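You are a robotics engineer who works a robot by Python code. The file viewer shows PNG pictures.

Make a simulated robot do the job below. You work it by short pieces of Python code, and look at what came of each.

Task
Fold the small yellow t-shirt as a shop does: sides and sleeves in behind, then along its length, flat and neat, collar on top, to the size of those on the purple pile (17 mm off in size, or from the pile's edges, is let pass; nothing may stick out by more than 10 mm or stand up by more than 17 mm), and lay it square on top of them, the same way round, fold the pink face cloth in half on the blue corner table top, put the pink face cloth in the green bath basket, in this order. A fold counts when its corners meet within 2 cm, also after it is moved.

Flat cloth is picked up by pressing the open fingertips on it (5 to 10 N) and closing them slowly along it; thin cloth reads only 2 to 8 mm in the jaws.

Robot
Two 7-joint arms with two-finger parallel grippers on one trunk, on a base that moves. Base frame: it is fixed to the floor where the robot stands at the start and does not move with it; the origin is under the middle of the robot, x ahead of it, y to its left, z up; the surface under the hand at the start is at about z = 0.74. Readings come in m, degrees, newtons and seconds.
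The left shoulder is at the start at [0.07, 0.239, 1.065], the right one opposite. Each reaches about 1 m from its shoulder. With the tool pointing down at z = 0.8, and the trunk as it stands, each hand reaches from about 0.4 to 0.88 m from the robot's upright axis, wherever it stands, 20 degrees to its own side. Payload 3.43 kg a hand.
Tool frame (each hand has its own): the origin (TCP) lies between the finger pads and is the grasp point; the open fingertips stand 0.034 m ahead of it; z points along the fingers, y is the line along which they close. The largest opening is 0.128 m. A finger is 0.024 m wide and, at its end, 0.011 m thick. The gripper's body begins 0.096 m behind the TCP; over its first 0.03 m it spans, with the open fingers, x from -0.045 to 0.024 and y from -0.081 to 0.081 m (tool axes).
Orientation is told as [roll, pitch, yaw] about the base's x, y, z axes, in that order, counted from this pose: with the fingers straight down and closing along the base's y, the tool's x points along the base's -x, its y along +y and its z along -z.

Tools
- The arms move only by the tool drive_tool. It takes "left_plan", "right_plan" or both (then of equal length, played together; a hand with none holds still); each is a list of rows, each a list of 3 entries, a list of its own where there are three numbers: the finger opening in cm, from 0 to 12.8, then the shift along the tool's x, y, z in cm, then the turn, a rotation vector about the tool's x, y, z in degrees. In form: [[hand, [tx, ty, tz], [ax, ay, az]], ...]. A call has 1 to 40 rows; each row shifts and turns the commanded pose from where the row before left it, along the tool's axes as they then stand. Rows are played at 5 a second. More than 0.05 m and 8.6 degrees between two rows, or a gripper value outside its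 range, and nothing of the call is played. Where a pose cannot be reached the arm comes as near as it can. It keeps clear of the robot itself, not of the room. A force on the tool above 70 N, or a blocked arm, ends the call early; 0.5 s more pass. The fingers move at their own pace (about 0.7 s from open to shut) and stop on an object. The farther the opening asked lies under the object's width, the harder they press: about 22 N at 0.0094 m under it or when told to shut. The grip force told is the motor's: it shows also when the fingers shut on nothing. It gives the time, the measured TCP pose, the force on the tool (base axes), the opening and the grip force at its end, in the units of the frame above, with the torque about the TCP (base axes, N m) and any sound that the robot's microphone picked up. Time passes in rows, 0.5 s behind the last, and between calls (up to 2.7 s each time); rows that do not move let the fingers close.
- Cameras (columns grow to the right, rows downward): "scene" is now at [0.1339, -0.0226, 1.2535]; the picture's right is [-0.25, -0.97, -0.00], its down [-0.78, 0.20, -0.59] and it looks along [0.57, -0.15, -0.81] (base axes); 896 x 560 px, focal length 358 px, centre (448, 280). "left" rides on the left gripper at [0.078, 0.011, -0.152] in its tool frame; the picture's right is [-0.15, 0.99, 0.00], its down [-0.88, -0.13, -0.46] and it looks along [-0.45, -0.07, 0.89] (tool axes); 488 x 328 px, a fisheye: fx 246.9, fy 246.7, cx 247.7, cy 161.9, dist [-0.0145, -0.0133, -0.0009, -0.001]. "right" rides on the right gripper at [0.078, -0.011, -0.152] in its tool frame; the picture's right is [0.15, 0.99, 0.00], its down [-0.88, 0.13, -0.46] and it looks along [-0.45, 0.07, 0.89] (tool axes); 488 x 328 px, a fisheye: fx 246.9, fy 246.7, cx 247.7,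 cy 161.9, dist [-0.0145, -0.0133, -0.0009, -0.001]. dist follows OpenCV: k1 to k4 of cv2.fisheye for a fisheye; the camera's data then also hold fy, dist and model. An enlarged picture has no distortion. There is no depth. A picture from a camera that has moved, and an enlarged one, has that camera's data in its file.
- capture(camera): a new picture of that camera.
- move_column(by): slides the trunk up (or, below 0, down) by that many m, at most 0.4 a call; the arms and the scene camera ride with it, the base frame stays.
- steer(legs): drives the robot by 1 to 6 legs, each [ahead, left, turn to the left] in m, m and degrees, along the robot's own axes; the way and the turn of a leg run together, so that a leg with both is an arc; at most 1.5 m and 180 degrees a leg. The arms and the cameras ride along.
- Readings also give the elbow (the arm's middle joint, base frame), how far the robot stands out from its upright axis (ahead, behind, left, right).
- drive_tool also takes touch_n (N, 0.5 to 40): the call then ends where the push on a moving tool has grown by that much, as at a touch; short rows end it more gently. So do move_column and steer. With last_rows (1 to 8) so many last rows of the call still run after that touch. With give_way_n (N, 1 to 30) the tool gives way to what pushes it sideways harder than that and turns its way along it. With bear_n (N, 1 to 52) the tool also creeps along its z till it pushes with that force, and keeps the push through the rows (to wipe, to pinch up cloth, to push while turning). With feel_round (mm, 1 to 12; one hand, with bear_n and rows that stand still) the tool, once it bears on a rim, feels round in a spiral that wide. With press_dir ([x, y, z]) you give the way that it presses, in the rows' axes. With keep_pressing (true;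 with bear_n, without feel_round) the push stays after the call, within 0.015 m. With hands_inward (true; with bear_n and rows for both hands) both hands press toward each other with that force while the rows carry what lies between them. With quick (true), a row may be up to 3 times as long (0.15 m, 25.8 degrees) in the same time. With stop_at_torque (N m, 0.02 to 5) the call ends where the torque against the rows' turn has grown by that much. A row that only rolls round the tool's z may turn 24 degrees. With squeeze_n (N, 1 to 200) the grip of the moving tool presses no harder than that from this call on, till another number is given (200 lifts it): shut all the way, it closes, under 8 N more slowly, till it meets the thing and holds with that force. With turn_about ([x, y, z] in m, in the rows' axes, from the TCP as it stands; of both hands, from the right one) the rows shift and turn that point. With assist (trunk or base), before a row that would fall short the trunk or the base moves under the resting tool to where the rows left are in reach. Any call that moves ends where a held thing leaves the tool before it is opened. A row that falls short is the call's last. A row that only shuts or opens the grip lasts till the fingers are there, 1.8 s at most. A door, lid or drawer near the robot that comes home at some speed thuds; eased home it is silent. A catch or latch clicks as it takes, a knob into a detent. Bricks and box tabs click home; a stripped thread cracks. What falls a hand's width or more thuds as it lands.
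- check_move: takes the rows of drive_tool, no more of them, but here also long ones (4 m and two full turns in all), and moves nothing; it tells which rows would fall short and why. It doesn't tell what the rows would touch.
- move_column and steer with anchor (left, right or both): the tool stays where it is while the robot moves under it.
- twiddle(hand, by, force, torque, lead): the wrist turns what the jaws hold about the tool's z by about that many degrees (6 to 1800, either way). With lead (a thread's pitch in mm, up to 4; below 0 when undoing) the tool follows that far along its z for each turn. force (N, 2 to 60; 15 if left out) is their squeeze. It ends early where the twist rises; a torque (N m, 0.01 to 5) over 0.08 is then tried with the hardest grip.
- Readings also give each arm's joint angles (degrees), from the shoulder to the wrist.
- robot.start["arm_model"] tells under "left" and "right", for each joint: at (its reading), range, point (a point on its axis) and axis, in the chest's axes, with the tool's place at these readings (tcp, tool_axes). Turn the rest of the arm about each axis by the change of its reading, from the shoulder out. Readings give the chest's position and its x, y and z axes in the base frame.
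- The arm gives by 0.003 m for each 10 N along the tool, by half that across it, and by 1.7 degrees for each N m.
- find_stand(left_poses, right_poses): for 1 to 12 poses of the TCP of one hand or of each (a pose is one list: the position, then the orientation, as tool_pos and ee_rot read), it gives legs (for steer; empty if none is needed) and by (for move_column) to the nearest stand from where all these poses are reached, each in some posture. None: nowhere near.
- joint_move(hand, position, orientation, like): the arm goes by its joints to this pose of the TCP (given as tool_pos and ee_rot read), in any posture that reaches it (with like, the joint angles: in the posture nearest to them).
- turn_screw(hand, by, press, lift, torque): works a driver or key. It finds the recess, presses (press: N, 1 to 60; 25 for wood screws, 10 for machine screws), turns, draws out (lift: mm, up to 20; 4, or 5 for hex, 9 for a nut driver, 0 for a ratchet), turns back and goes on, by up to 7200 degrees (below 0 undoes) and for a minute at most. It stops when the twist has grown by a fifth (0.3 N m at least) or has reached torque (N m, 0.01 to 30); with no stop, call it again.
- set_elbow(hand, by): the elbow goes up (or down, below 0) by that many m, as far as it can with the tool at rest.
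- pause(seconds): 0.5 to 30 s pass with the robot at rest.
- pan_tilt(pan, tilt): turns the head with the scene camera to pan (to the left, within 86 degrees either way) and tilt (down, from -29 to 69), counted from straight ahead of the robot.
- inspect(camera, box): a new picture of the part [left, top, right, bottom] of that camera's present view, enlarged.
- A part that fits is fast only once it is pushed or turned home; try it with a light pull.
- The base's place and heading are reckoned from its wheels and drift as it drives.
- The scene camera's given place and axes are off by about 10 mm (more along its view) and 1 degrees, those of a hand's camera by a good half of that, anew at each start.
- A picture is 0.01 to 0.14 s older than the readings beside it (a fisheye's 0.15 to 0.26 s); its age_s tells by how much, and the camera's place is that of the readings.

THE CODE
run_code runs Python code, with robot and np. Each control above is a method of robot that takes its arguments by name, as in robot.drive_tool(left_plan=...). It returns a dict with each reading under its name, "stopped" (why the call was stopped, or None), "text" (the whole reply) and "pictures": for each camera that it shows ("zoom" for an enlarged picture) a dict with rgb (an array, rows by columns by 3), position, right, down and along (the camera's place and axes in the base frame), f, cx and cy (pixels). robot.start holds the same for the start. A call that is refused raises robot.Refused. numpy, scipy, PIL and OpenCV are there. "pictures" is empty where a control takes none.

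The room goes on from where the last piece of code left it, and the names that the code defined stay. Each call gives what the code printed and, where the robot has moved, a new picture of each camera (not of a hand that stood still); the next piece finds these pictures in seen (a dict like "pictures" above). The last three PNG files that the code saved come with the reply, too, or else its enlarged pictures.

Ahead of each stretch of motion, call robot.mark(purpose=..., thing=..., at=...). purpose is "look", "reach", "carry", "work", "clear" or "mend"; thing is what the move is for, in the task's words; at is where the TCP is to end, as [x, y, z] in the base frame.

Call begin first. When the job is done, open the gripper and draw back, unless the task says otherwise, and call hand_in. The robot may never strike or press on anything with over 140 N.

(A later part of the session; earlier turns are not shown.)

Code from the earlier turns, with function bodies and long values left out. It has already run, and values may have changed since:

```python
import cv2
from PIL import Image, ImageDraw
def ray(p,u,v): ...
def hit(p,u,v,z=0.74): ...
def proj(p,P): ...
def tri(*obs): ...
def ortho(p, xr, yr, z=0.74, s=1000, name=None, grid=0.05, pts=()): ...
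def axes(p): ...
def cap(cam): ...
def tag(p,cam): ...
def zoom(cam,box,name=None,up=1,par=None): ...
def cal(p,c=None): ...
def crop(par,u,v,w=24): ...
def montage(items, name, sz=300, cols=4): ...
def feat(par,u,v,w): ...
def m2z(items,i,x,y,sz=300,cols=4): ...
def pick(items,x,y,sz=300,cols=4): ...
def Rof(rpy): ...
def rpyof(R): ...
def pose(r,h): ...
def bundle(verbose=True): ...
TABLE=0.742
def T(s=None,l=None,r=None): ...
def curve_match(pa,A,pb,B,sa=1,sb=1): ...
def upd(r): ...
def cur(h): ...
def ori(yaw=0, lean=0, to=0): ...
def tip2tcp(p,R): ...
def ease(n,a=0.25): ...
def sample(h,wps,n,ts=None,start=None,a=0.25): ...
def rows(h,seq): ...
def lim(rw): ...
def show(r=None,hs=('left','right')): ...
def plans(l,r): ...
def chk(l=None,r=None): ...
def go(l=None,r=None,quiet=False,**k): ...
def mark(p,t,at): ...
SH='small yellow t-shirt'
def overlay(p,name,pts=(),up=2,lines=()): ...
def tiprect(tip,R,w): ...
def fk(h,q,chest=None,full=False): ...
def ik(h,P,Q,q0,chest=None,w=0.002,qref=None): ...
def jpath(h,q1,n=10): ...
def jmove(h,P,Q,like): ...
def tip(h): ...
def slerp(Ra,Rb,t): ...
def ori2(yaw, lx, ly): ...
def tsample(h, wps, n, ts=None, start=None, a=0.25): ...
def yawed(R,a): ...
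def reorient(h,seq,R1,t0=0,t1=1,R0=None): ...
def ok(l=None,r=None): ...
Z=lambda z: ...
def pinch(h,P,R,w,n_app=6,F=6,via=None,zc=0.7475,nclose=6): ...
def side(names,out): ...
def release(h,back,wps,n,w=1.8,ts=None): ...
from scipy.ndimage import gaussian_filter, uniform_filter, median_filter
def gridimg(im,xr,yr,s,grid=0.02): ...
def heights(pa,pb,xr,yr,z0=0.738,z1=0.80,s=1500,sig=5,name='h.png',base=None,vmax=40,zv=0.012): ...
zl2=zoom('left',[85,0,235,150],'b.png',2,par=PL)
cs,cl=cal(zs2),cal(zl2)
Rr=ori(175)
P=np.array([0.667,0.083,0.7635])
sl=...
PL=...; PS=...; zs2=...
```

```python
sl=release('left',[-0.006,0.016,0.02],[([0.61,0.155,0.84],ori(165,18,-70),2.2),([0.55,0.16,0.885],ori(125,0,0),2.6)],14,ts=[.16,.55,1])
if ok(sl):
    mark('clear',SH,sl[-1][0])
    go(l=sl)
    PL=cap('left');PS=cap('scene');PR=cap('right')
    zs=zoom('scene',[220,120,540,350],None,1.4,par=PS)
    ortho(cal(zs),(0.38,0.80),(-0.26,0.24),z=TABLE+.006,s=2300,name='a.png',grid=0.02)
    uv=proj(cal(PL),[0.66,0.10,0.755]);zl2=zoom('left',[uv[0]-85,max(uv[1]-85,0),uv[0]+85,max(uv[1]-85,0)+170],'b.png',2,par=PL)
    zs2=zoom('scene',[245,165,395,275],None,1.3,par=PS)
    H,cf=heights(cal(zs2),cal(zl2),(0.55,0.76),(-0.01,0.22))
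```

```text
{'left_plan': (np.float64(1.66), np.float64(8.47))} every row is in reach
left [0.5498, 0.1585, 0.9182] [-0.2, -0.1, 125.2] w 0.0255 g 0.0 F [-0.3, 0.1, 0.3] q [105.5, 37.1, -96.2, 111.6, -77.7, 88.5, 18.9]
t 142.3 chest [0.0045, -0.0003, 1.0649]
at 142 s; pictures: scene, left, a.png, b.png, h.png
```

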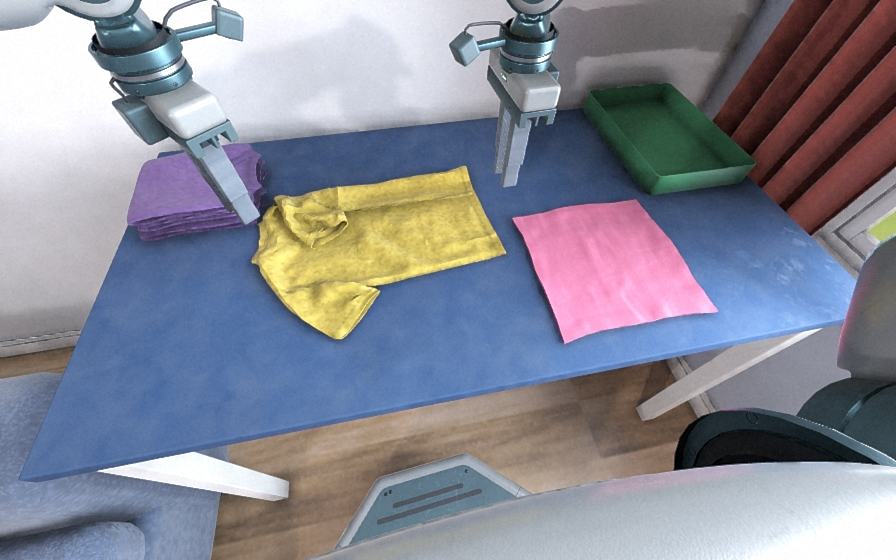

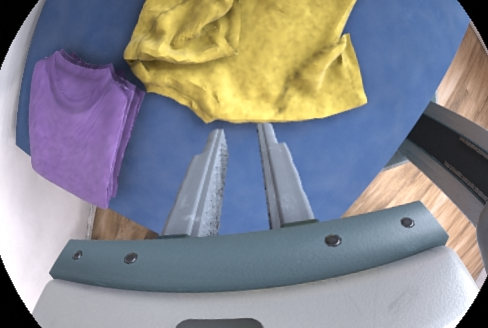

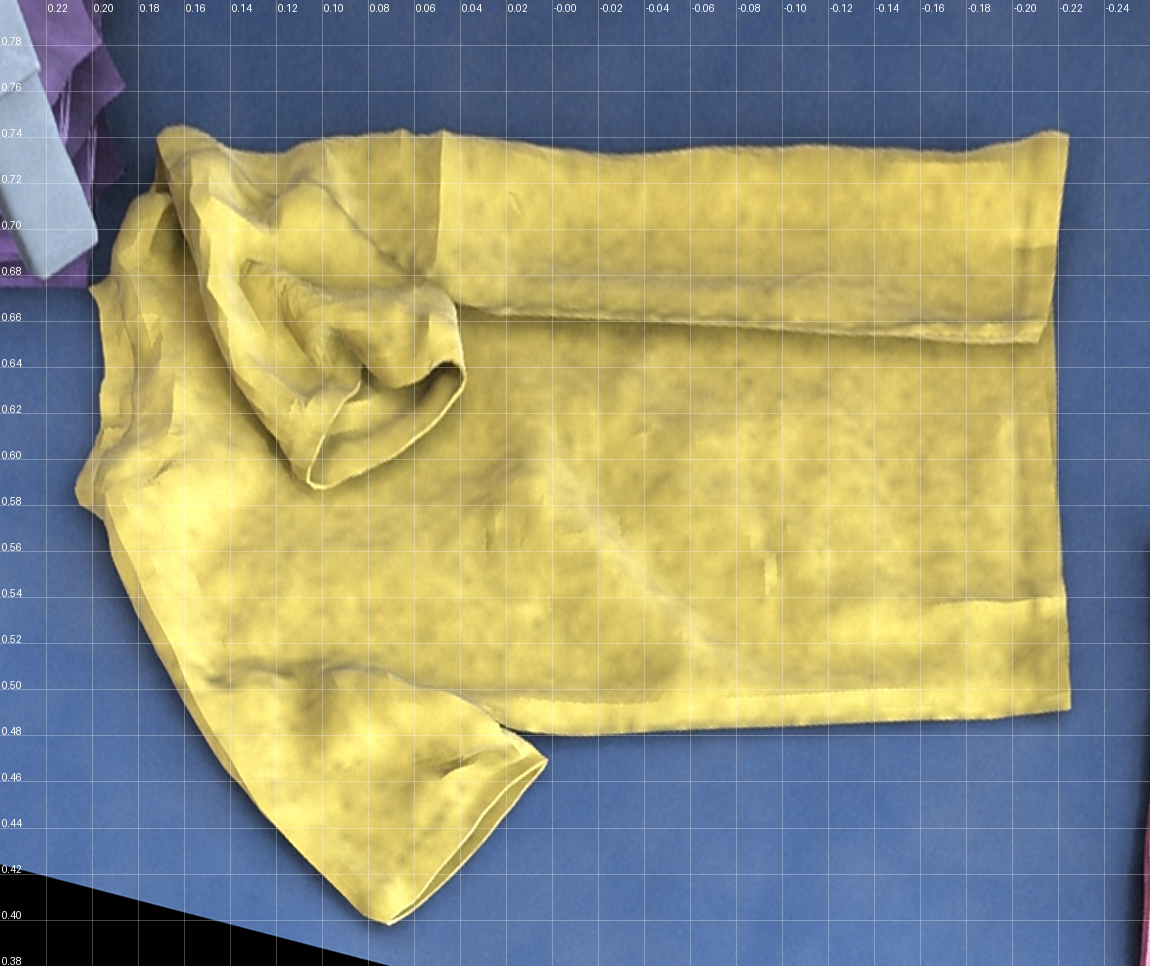

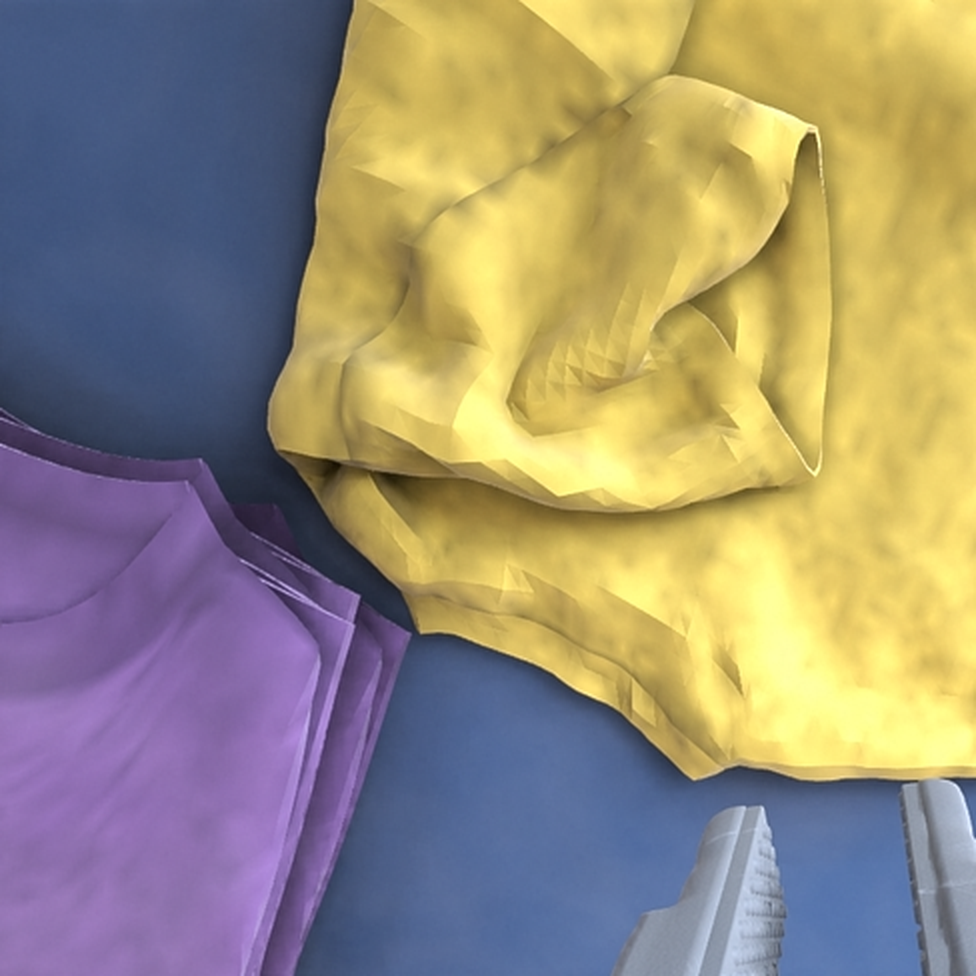

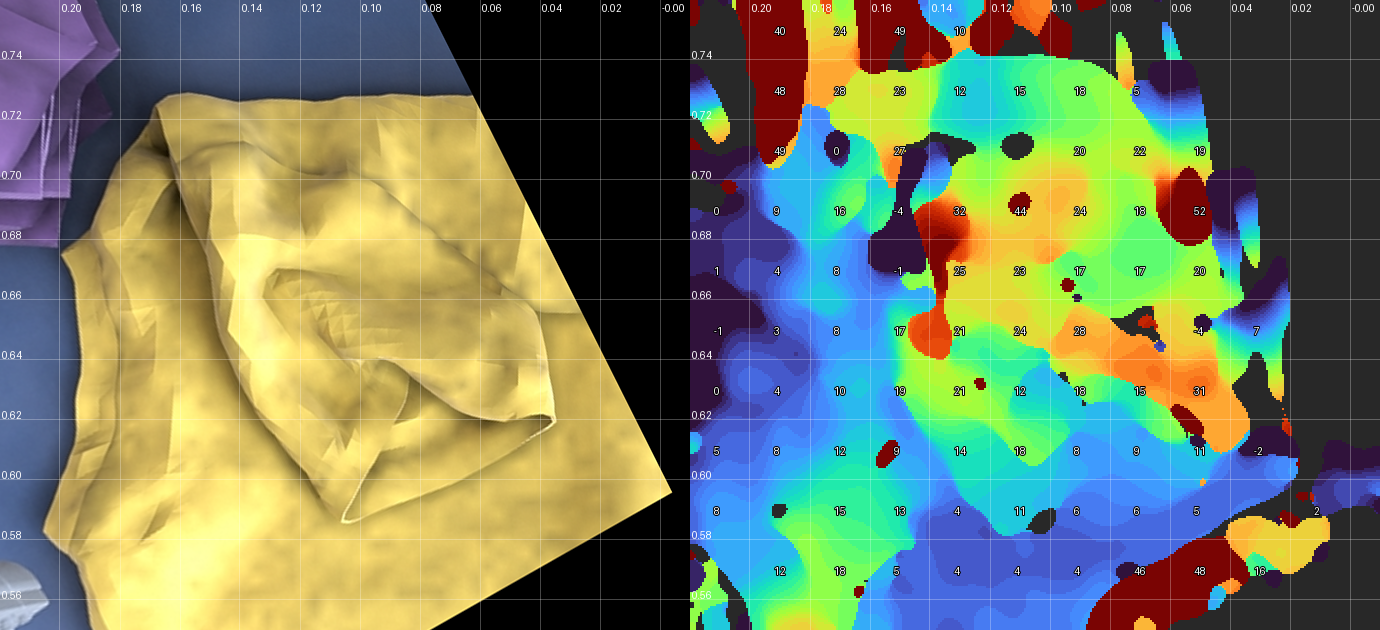

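```python
RLn=ori(45);RRn=ori(-90)
pL=np.array([0.423,0.072,0]);pR=np.array([0.505,-0.206,0])
sl=tsample('left',[(pL+[0.02,0.012,0.82],ori(62),2.6),(pL+Z(0.78),RLn,2.6)],13,ts=[.75,1])
sr=tsample('right',[(pR+[0.012,-0.005,0.81],RRn,2.6),(pR+Z(0.78),RRn,2.6)],13,ts=[.7,1])
if ok(sl,sr):
    mark('reach',SH,pL+Z(0.777))
    go(l=sl,r=sr)
    PL=cap('left');PR=cap('right');PS=cap('scene')
    zl=zoom('left',[160,30,340,210],None,par=PL);overlay(zl,'a.png',lines=tiprect(pL+Z(0.746),RLn,0.026))
    zr=zoom('right',[160,30,340,210],None,par=PR);overlay(zr,'b.png',lines=tiprect(pR+Z(0.746),RRn,0.026))
```

```text
{'left_plan': (np.float64(1.97), np.float64(7.91)), 'right_plan': (np.float64(1.0), np.float64(0.03))} every row is in reach
left [0.4231, 0.0714, 0.8148] [0.1, 0.0, 45.1] w 0.0255 g 0.0 F [-0.1, -0.5, 0.1] q [94.5, 26.9, -97.6, 130.6, -90.7, 83.2, -31.3]
right [0.5051, -0.2067, 0.8142] [-0.2, 0.1, -90.1] w 0.0243 g 0.0 F [0.0, 0.1, 0.5] q [113.8, 40.4, -123.9, 122.5, -83.6, 65.5, -14.5]
t 145.3 chest [0.0043, -0.0006, 1.0658]
at 145 s; pictures: scene, right, left, a.png, b.png
```

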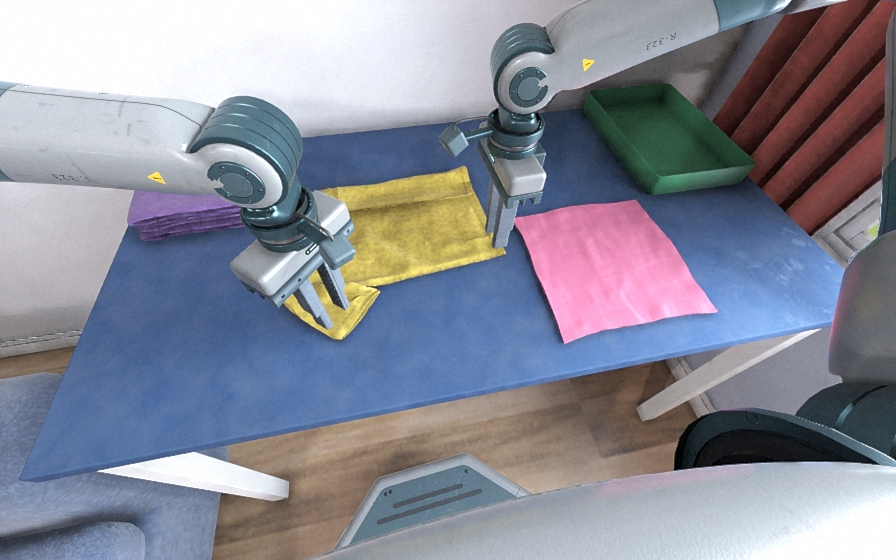

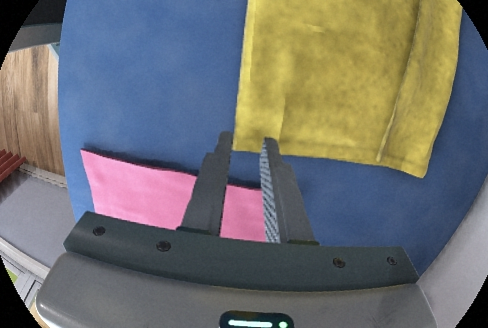

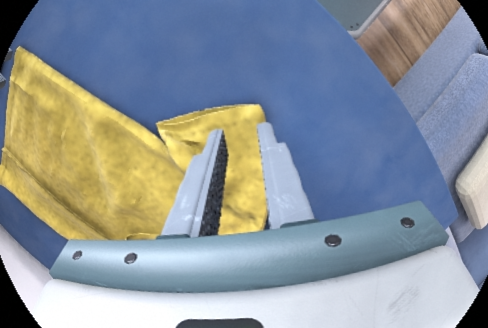

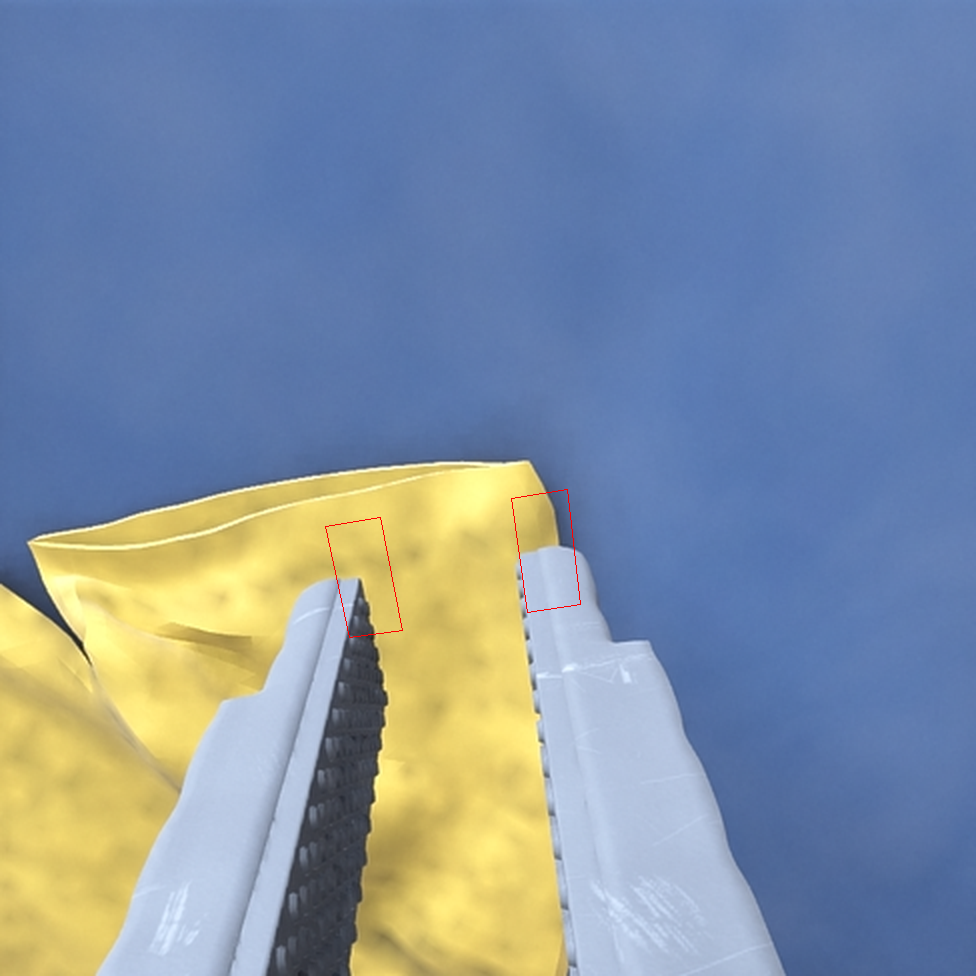

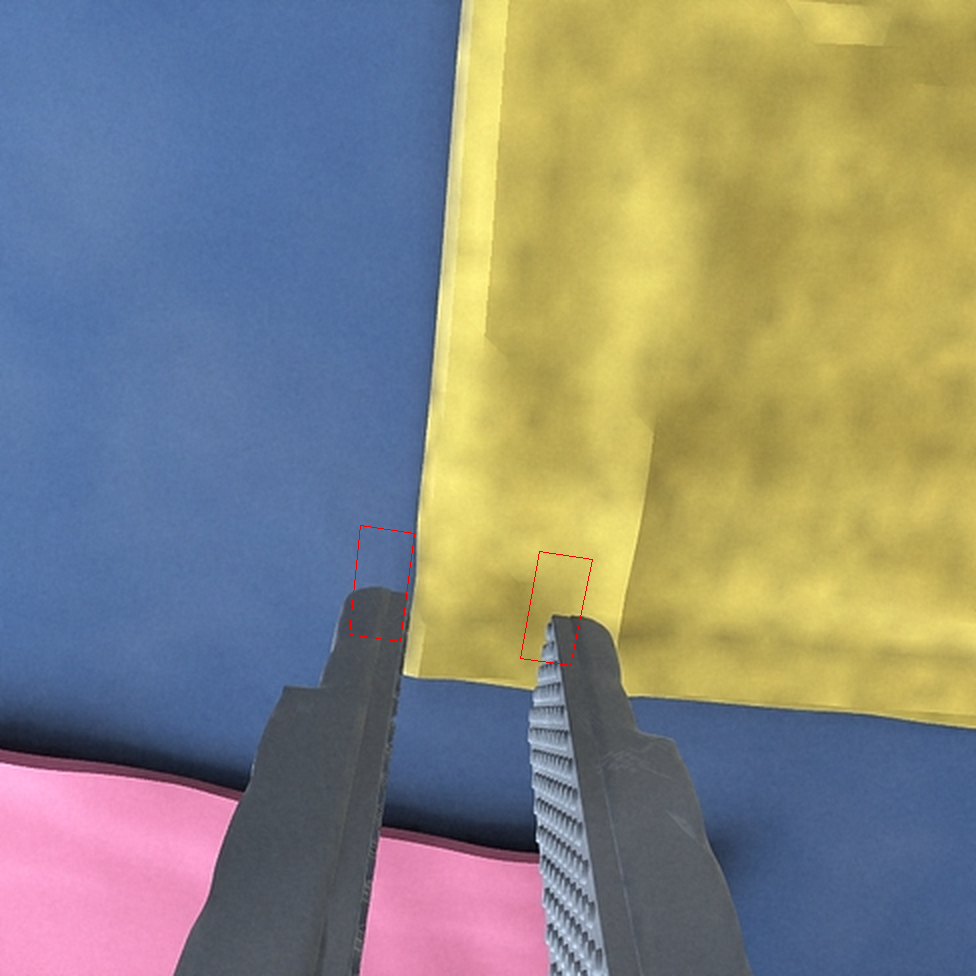

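```python
pL=pL+0.003*np.array([-.707,.707,0]);pR=pR+[0.0042,-0.001,0]
def pinch2(pL,RL,wl,pR,RR,wr,F=6,zc=0.7475,n=4,nclose=6,shL=(0,0,0),shR=(0,0,0)):
    go(l=tsample('left',[(np.array([pL[0],pL[1],zc]),RL,wl)],n),r=tsample('right',[(np.array([pR[0],pR[1],zc]),RR,wr)],n),quiet=True)
    S={}
    for h,w,sh in(('left',wl,shL),('right',wr,shR)):
        p,Q=cur(h);sh=np.array(sh,float);S[h]=[(p,Q,w)]*3+[(p+sh*(i+1)/nclose,Q,w*(1-(i+1)/nclose)) for i in range(nclose)]+[(p+sh,Q,0)]
    o=go(l=S['left'],r=S['right'],bear_n=F);print('tips',tip('left'),tip('right'));return o
pinch2(pL,RLn,2.6,pR,RRn,2.6)
PL=cap('left');PR=cap('right');PS=cap('scene')
zl=zoom('left',[160,50,340,230],'a.png',2,par=PL)
zs=zoom('scene',[220,120,540,350],None,1.4,par=PS)
ortho(cal(zs),(0.38,0.80),(-0.26,0.24),z=TABLE+.006,s=2300,name='b.png',grid=0.02);
```

```text
left [0.4212, 0.074, 0.7763] [-0.2, 0.3, 45.1] w 0.0045 g 4.1 F [-0.8, 0.0, 6.4] q [90.3, 27.2, -100.0, 130.5, -96.4, 82.0, -31.2]
right [0.5099, -0.2062, 0.7764] [0.3, 0.3, -89.7] w 0.0027 g 9.2 F [0.0, 1.1, 5.6] q [109.2, 39.8, -124.7, 121.2, -88.7, 63.4, -13.6]
t 153.8 chest [0.0037, -0.0003, 1.0659]
tips [0.4212 0.0738 0.7423] [ 0.5101 -0.206   0.7424]
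at 154 s; pictures: scene, right, left, a.png, b.png
```

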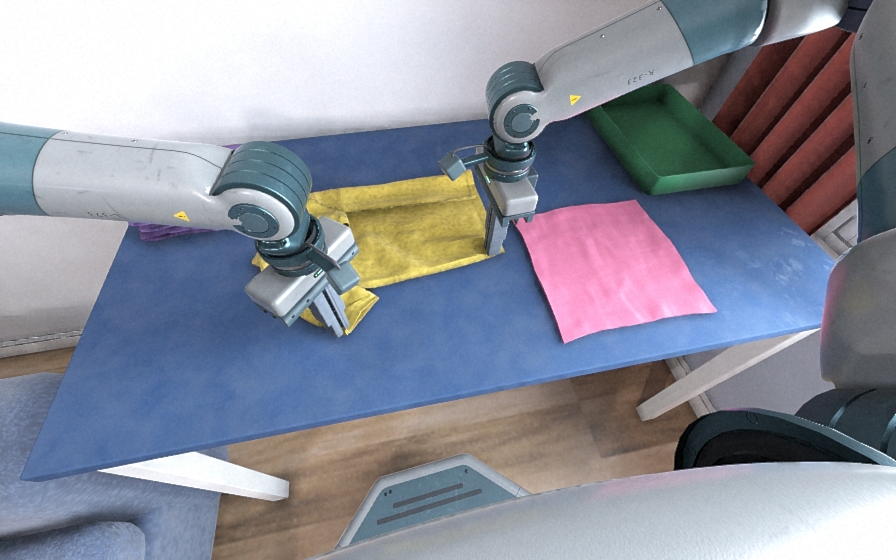

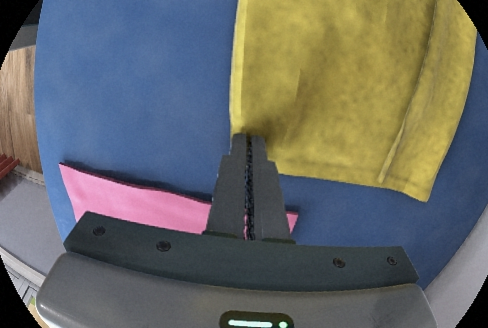

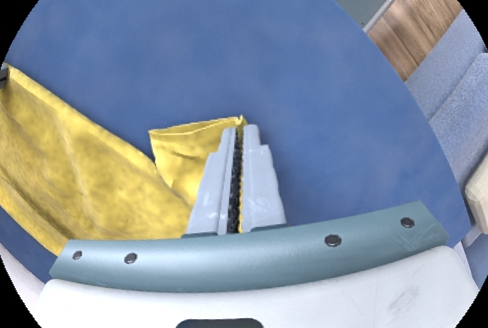

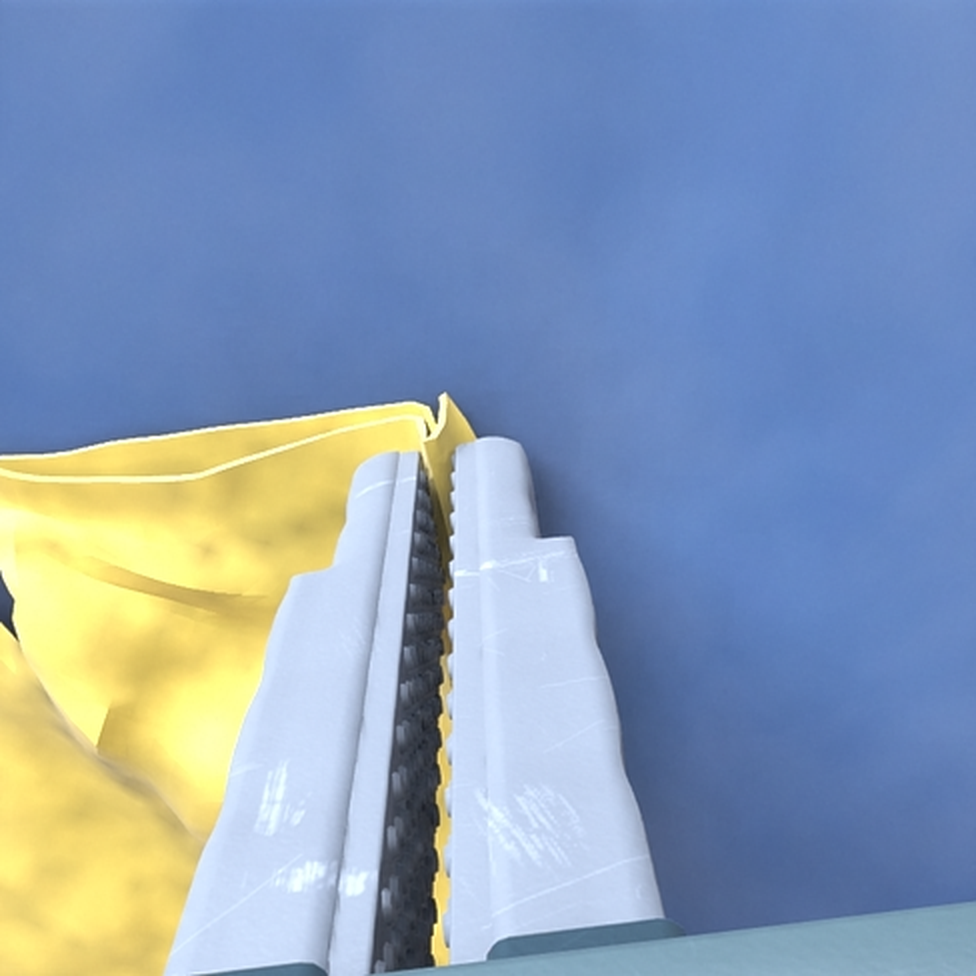

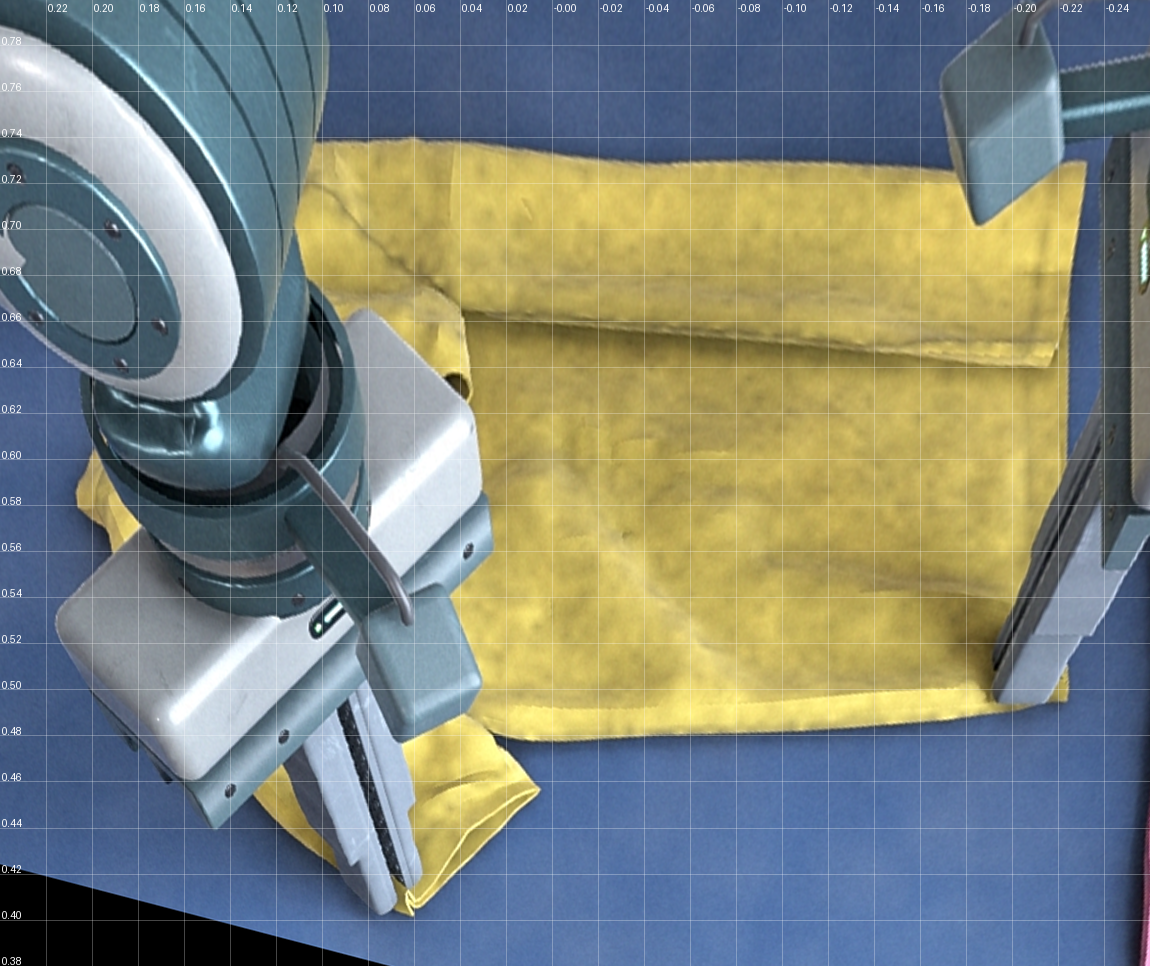

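```python
zr=zoom('right',[205,85,305,185],'a.png',2,par=PR)
zs2=zoom('scene',[455,215,535,275],'b.png',1.2,par=PS)
o=robot.capture(camera='right');print({k:o[k] for k in o if 'width' in k or 'grasp' in k})
```

```text
{}
at 154 s; pictures: a.png, b.png
```

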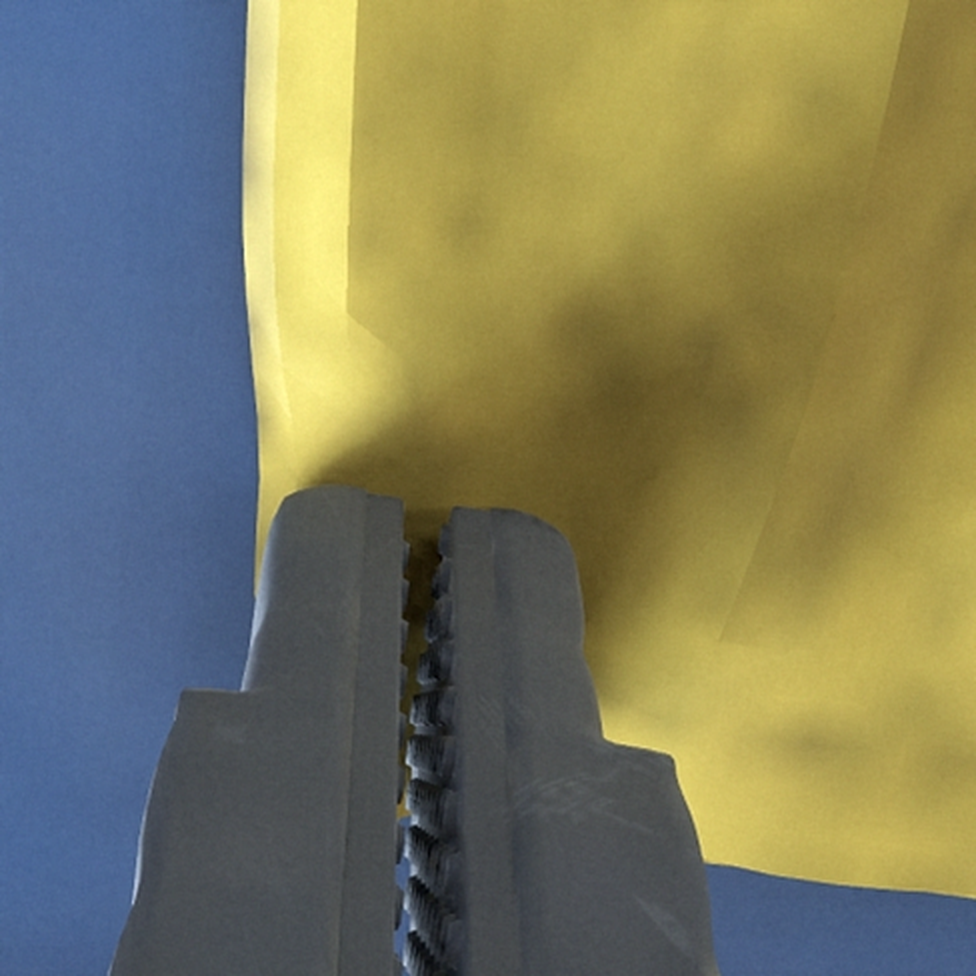

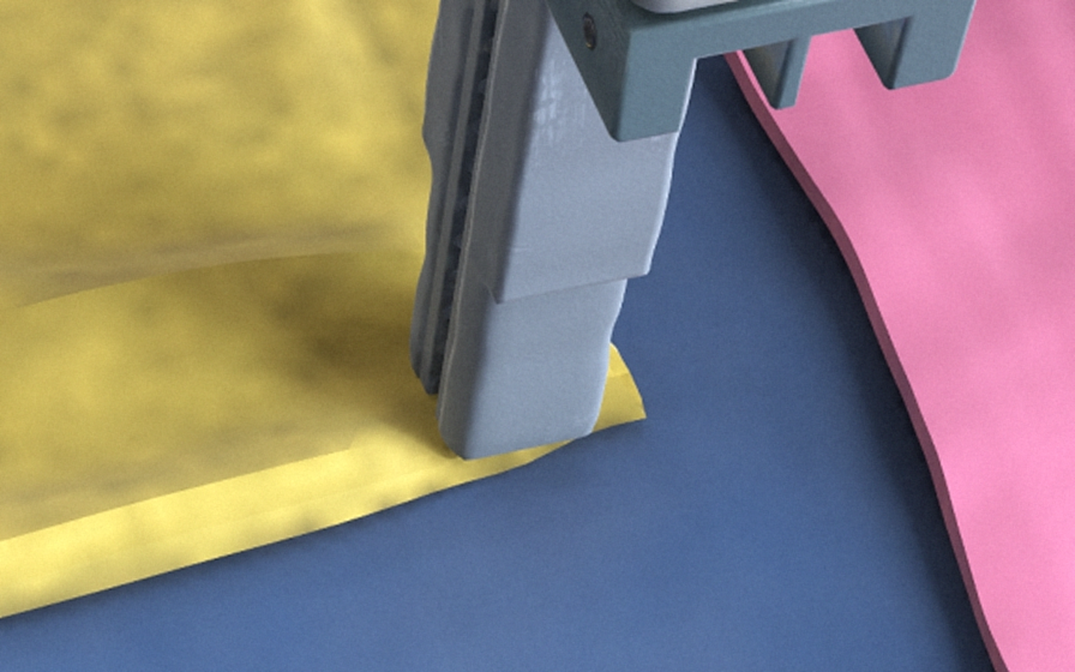

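```python
tl,tr=tip('left'),tip('right')
sl=tsample('left',[([0.432,0.074,0.795],ori(52,10,-80),0)],5)
sr=tsample('right',[([0.516,-0.208,0.765],RRn,0)],5)
if ok(sl,sr):
    mark('work',SH,[0.67,0.075,0.81])
    go(l=sl,r=sr)
    PL=cap('left');PR=cap('right');PS=cap('scene')
    zr=zoom('right',[175,60,335,220],'a.png',2,par=PR)
    zs2=zoom('scene',[445,200,545,275],'b.png',1.2,par=PS)
```

```text
{'left_plan': (np.float64(1.31), np.float64(2.9)), 'right_plan': (np.float64(0.57), np.float64(0.13))} every row is in reach
left [0.4306, 0.0802, 0.8265] [-7.4, 6.5, 51.5] w 0.0043 g 3.1 F [-0.6, -0.7, -0.7] q [92.1, 34.8, -93.5, 134.0, -93.9, 77.9, -28.5]
right [0.5153, -0.2081, 0.7965] [-0.1, -0.2, -90.2] w 0.0025 g 9.3 F [0.6, -0.2, -0.2] q [111.0, 40.1, -123.5, 120.5, -85.7, 65.5, -15.0]
t 155.4 chest [0.0044, -0.0003, 1.0658]
at 155 s; pictures: scene, right, left, a.png, b.png
```

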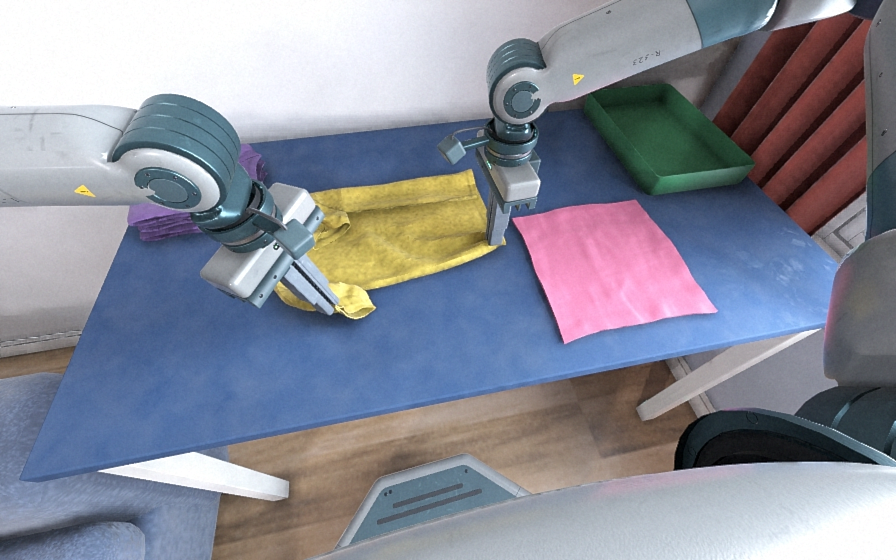

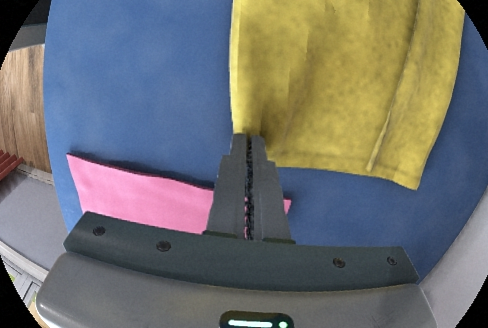

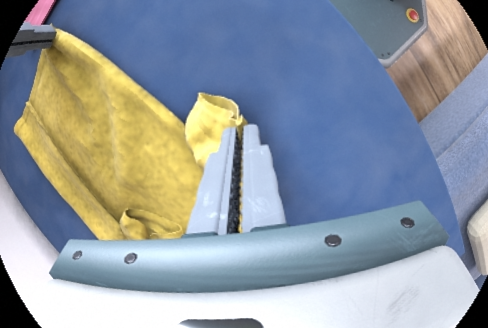

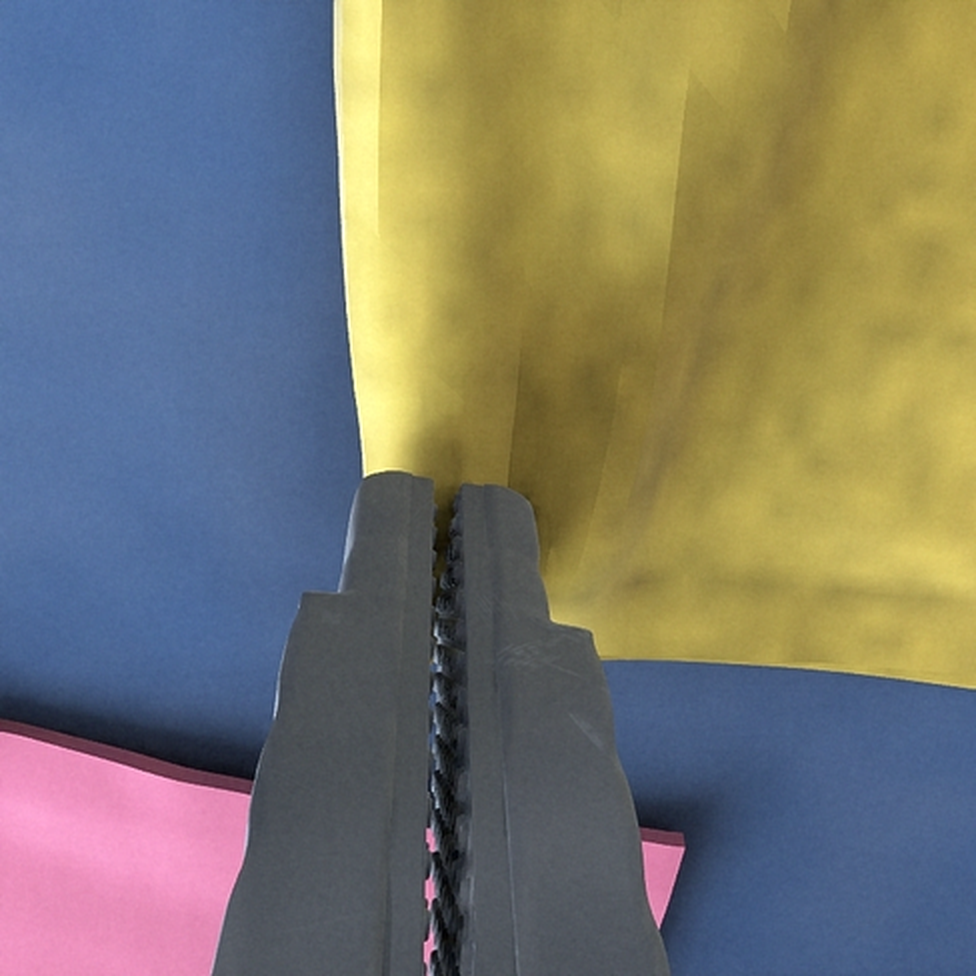

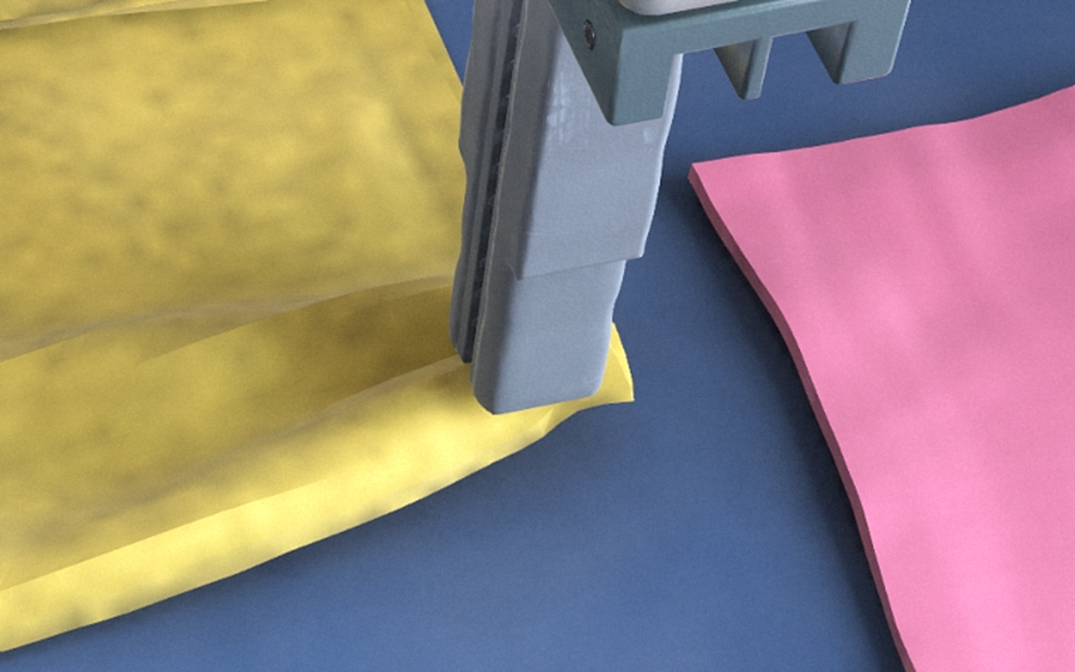

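```python
zl=zoom('left',[15,10,105,100],'a.png',2,par=PL)
zr=zoom('right',[255,125,335,205],'b.png',2,par=PR)
```

```text
at 155 s; pictures: a.png, b.png
```

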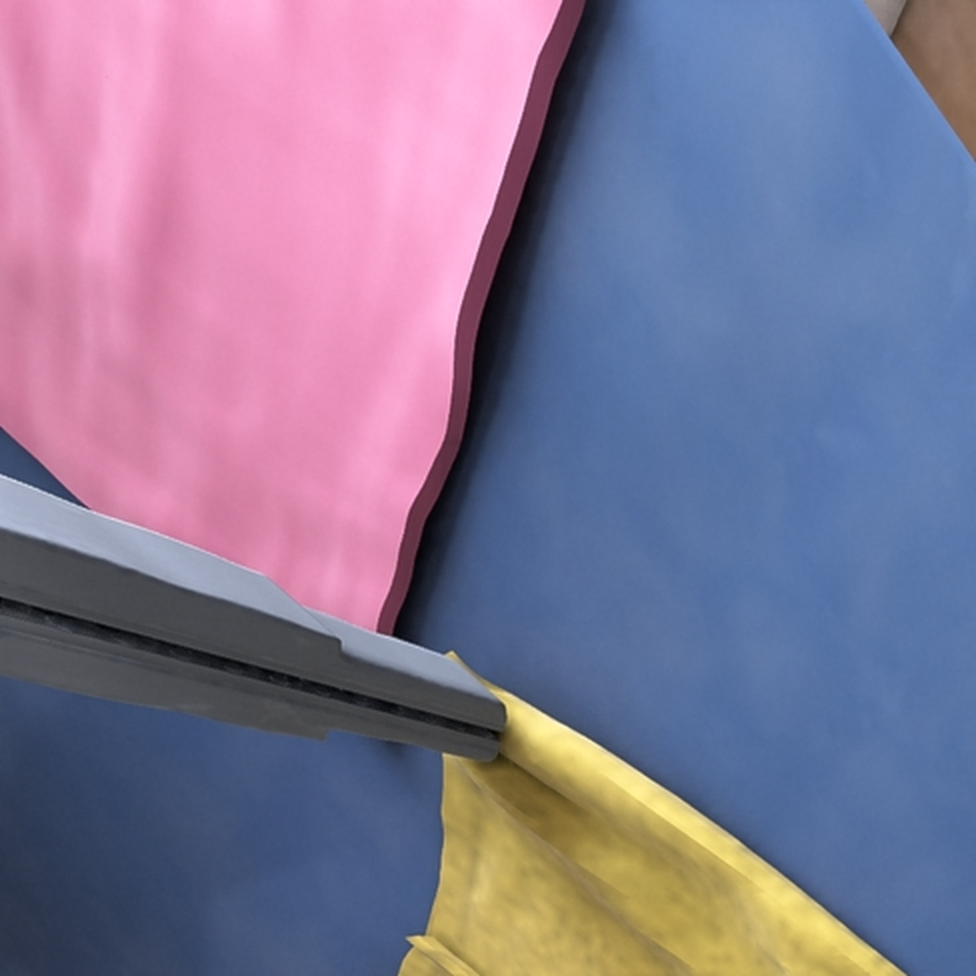

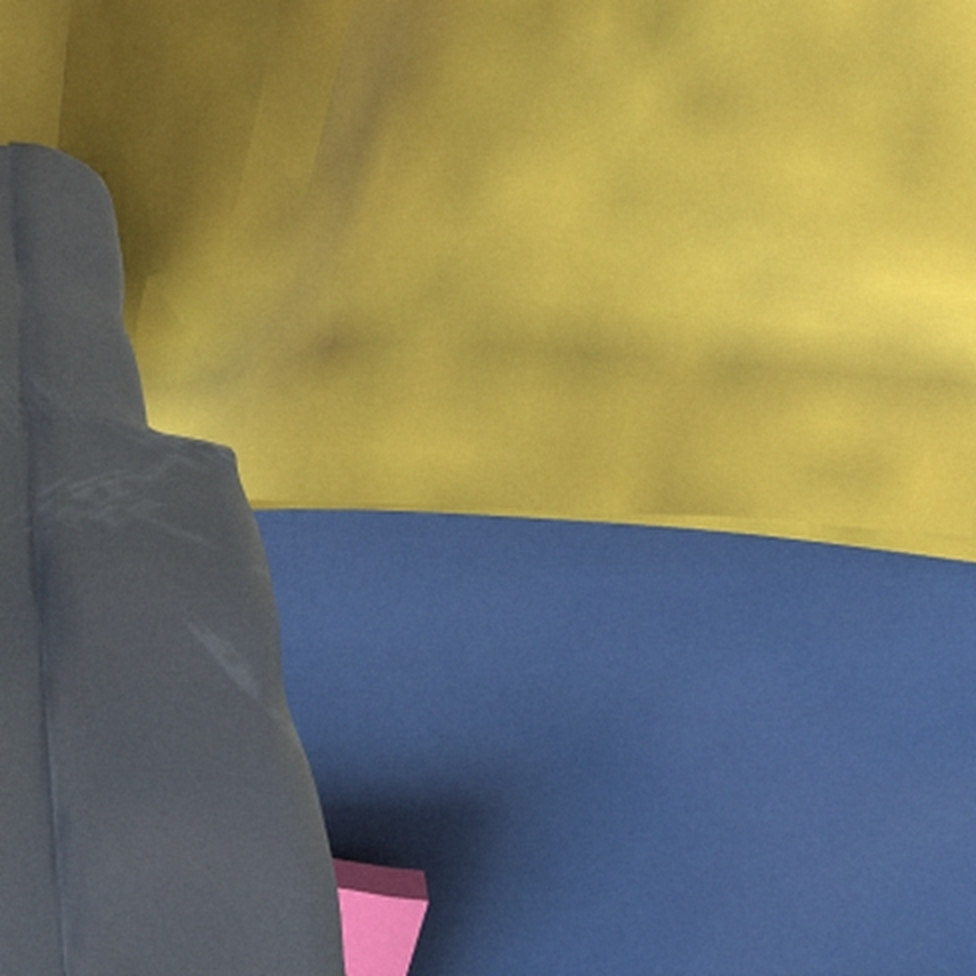

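```python
ts=[.27,.52,.78,1]
sl=tsample('left',[([0.482,0.076,0.843],ori(70,24,-85),0),([0.548,0.077,0.860],ori(92,30,-95),0),([0.622,0.076,0.832],ori(118,32,-112),0),([0.666,0.074,0.787],ori(135,32,-130),0)],18,ts=ts)
for ln,az in((35,170),(30,165),(25,160)):
    sr=tsample('right',[([0.528,-0.21,0.777],ori(-90,ln*.25,az),0),([0.548,-0.211,0.783],ori(-90,ln*.55,az),0),([0.567,-0.211,0.776],ori(-90,ln*.85,az),0),([0.577,-0.211,0.764],ori(-90,ln,az),0)],18,ts=ts)
    if ok(sl,sr): print(ln,az);break
```

```text
{'left_plan': (np.float64(2.33), np.float64(7.76)), 'right_plan': (np.float64(0.76), np.float64(2.85))} every row is in reach
35 170
at 155 s; pictures: scene
```

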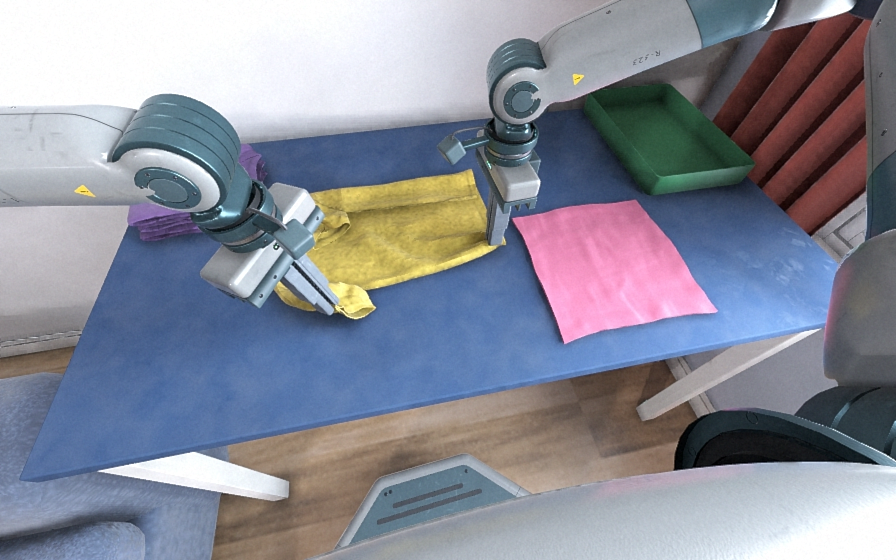

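```python
sr=tsample('right',[([0.509,-0.207,0.752],RRn,0)],3)
sr+=[(sr[-1][0],RRn,2.8),(sr[-1][0]+[-0.002,0,0.004],RRn,2.8),(sr[-1][0]+[-0.004,0,0.008],RRn,2.8)]
mark('mend',SH,[0.503,-0.207,0.777])
go(r=sr)
PR=cap('right');zr=zoom('right',[175,60,335,220],None,par=PR)
ortho(cal(zr),(0.46,0.56),(-0.25,-0.14),z=TABLE+.004,s=8000,name='a.png',grid=0.01);
```

```text
right [0.5048, -0.2073, 0.7939] [0.0, -0.2, -89.7] w 0.0275 g 0.0 F [0.2, 0.3, -0.5] q [110.8, 40.5, -123.5, 122.4, -86.8, 65.4, -13.6]
t 157.3 chest [0.0042, -0.0003, 1.0658]
at 157 s; pictures: scene, right, a.png
```

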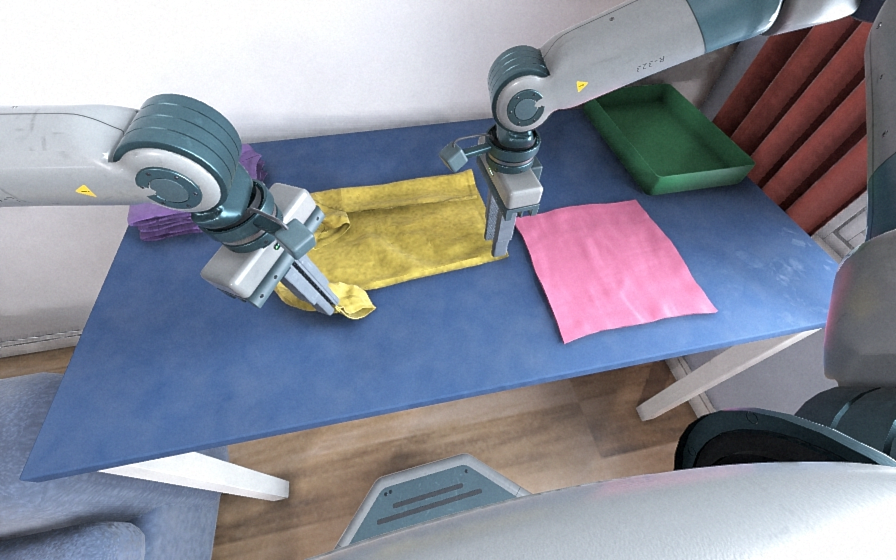

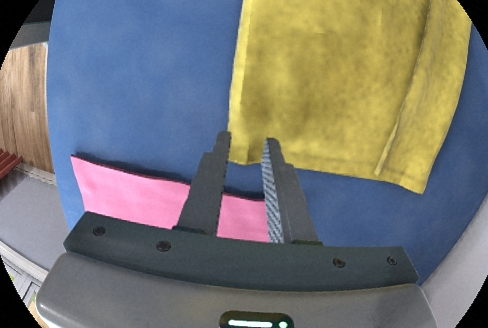

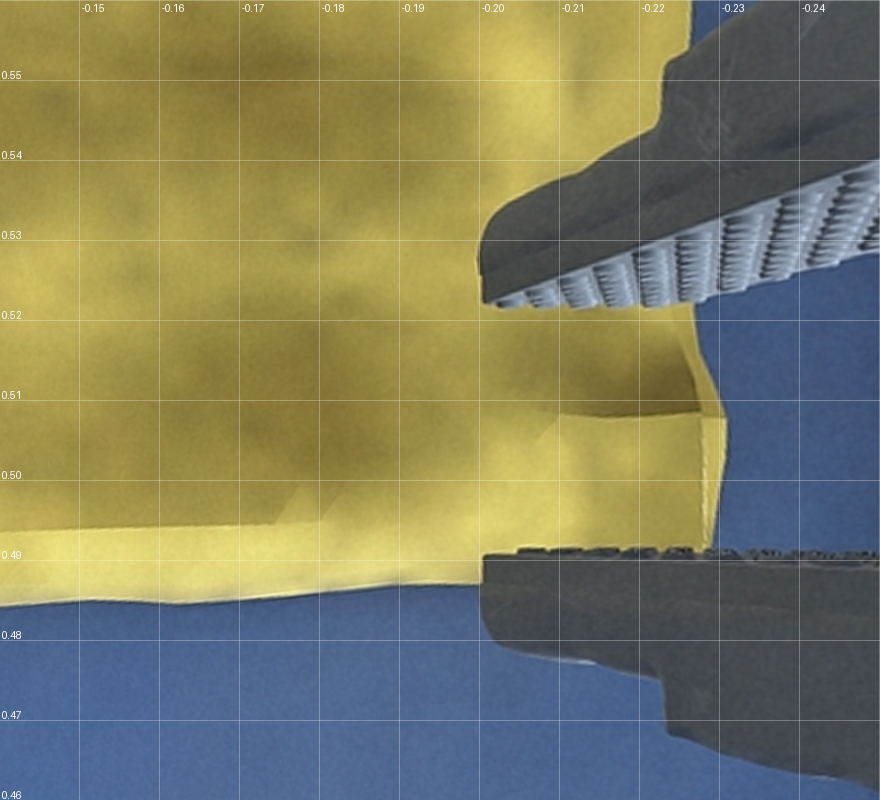

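```python
go(r=tsample('right',[([0.5,-0.208,0.7475],RRn,3.0)],3),quiet=True)
p,Q=cur('right');sh=np.array([0.006,0,0])
sr=[(p,Q,3.0)]*3+[(p+sh*(i+1)/6,Q,g) for i,g in enumerate((2.5,2.0,1.5,1.0,0,0))]+[(p+sh,Q,0)]
go(r=sr,bear_n=6);print(tip('right'))
PR=cap('right');zr=zoom('right',[185,70,325,210],'a.png',2,par=PR)
```

```text
right [0.5053, -0.2079, 0.7764] [0.0, 0.3, -90.0] w 0.005 g 22.2 F [-1.4, 0.1, 5.8] q [108.6, 40.6, -123.8, 121.9, -89.0, 64.2, -13.0]
t 160.6 chest [0.0037, -0.0001, 1.0659]
[ 0.5053 -0.2077  0.7424]
at 161 s; pictures: scene, right, a.png
```

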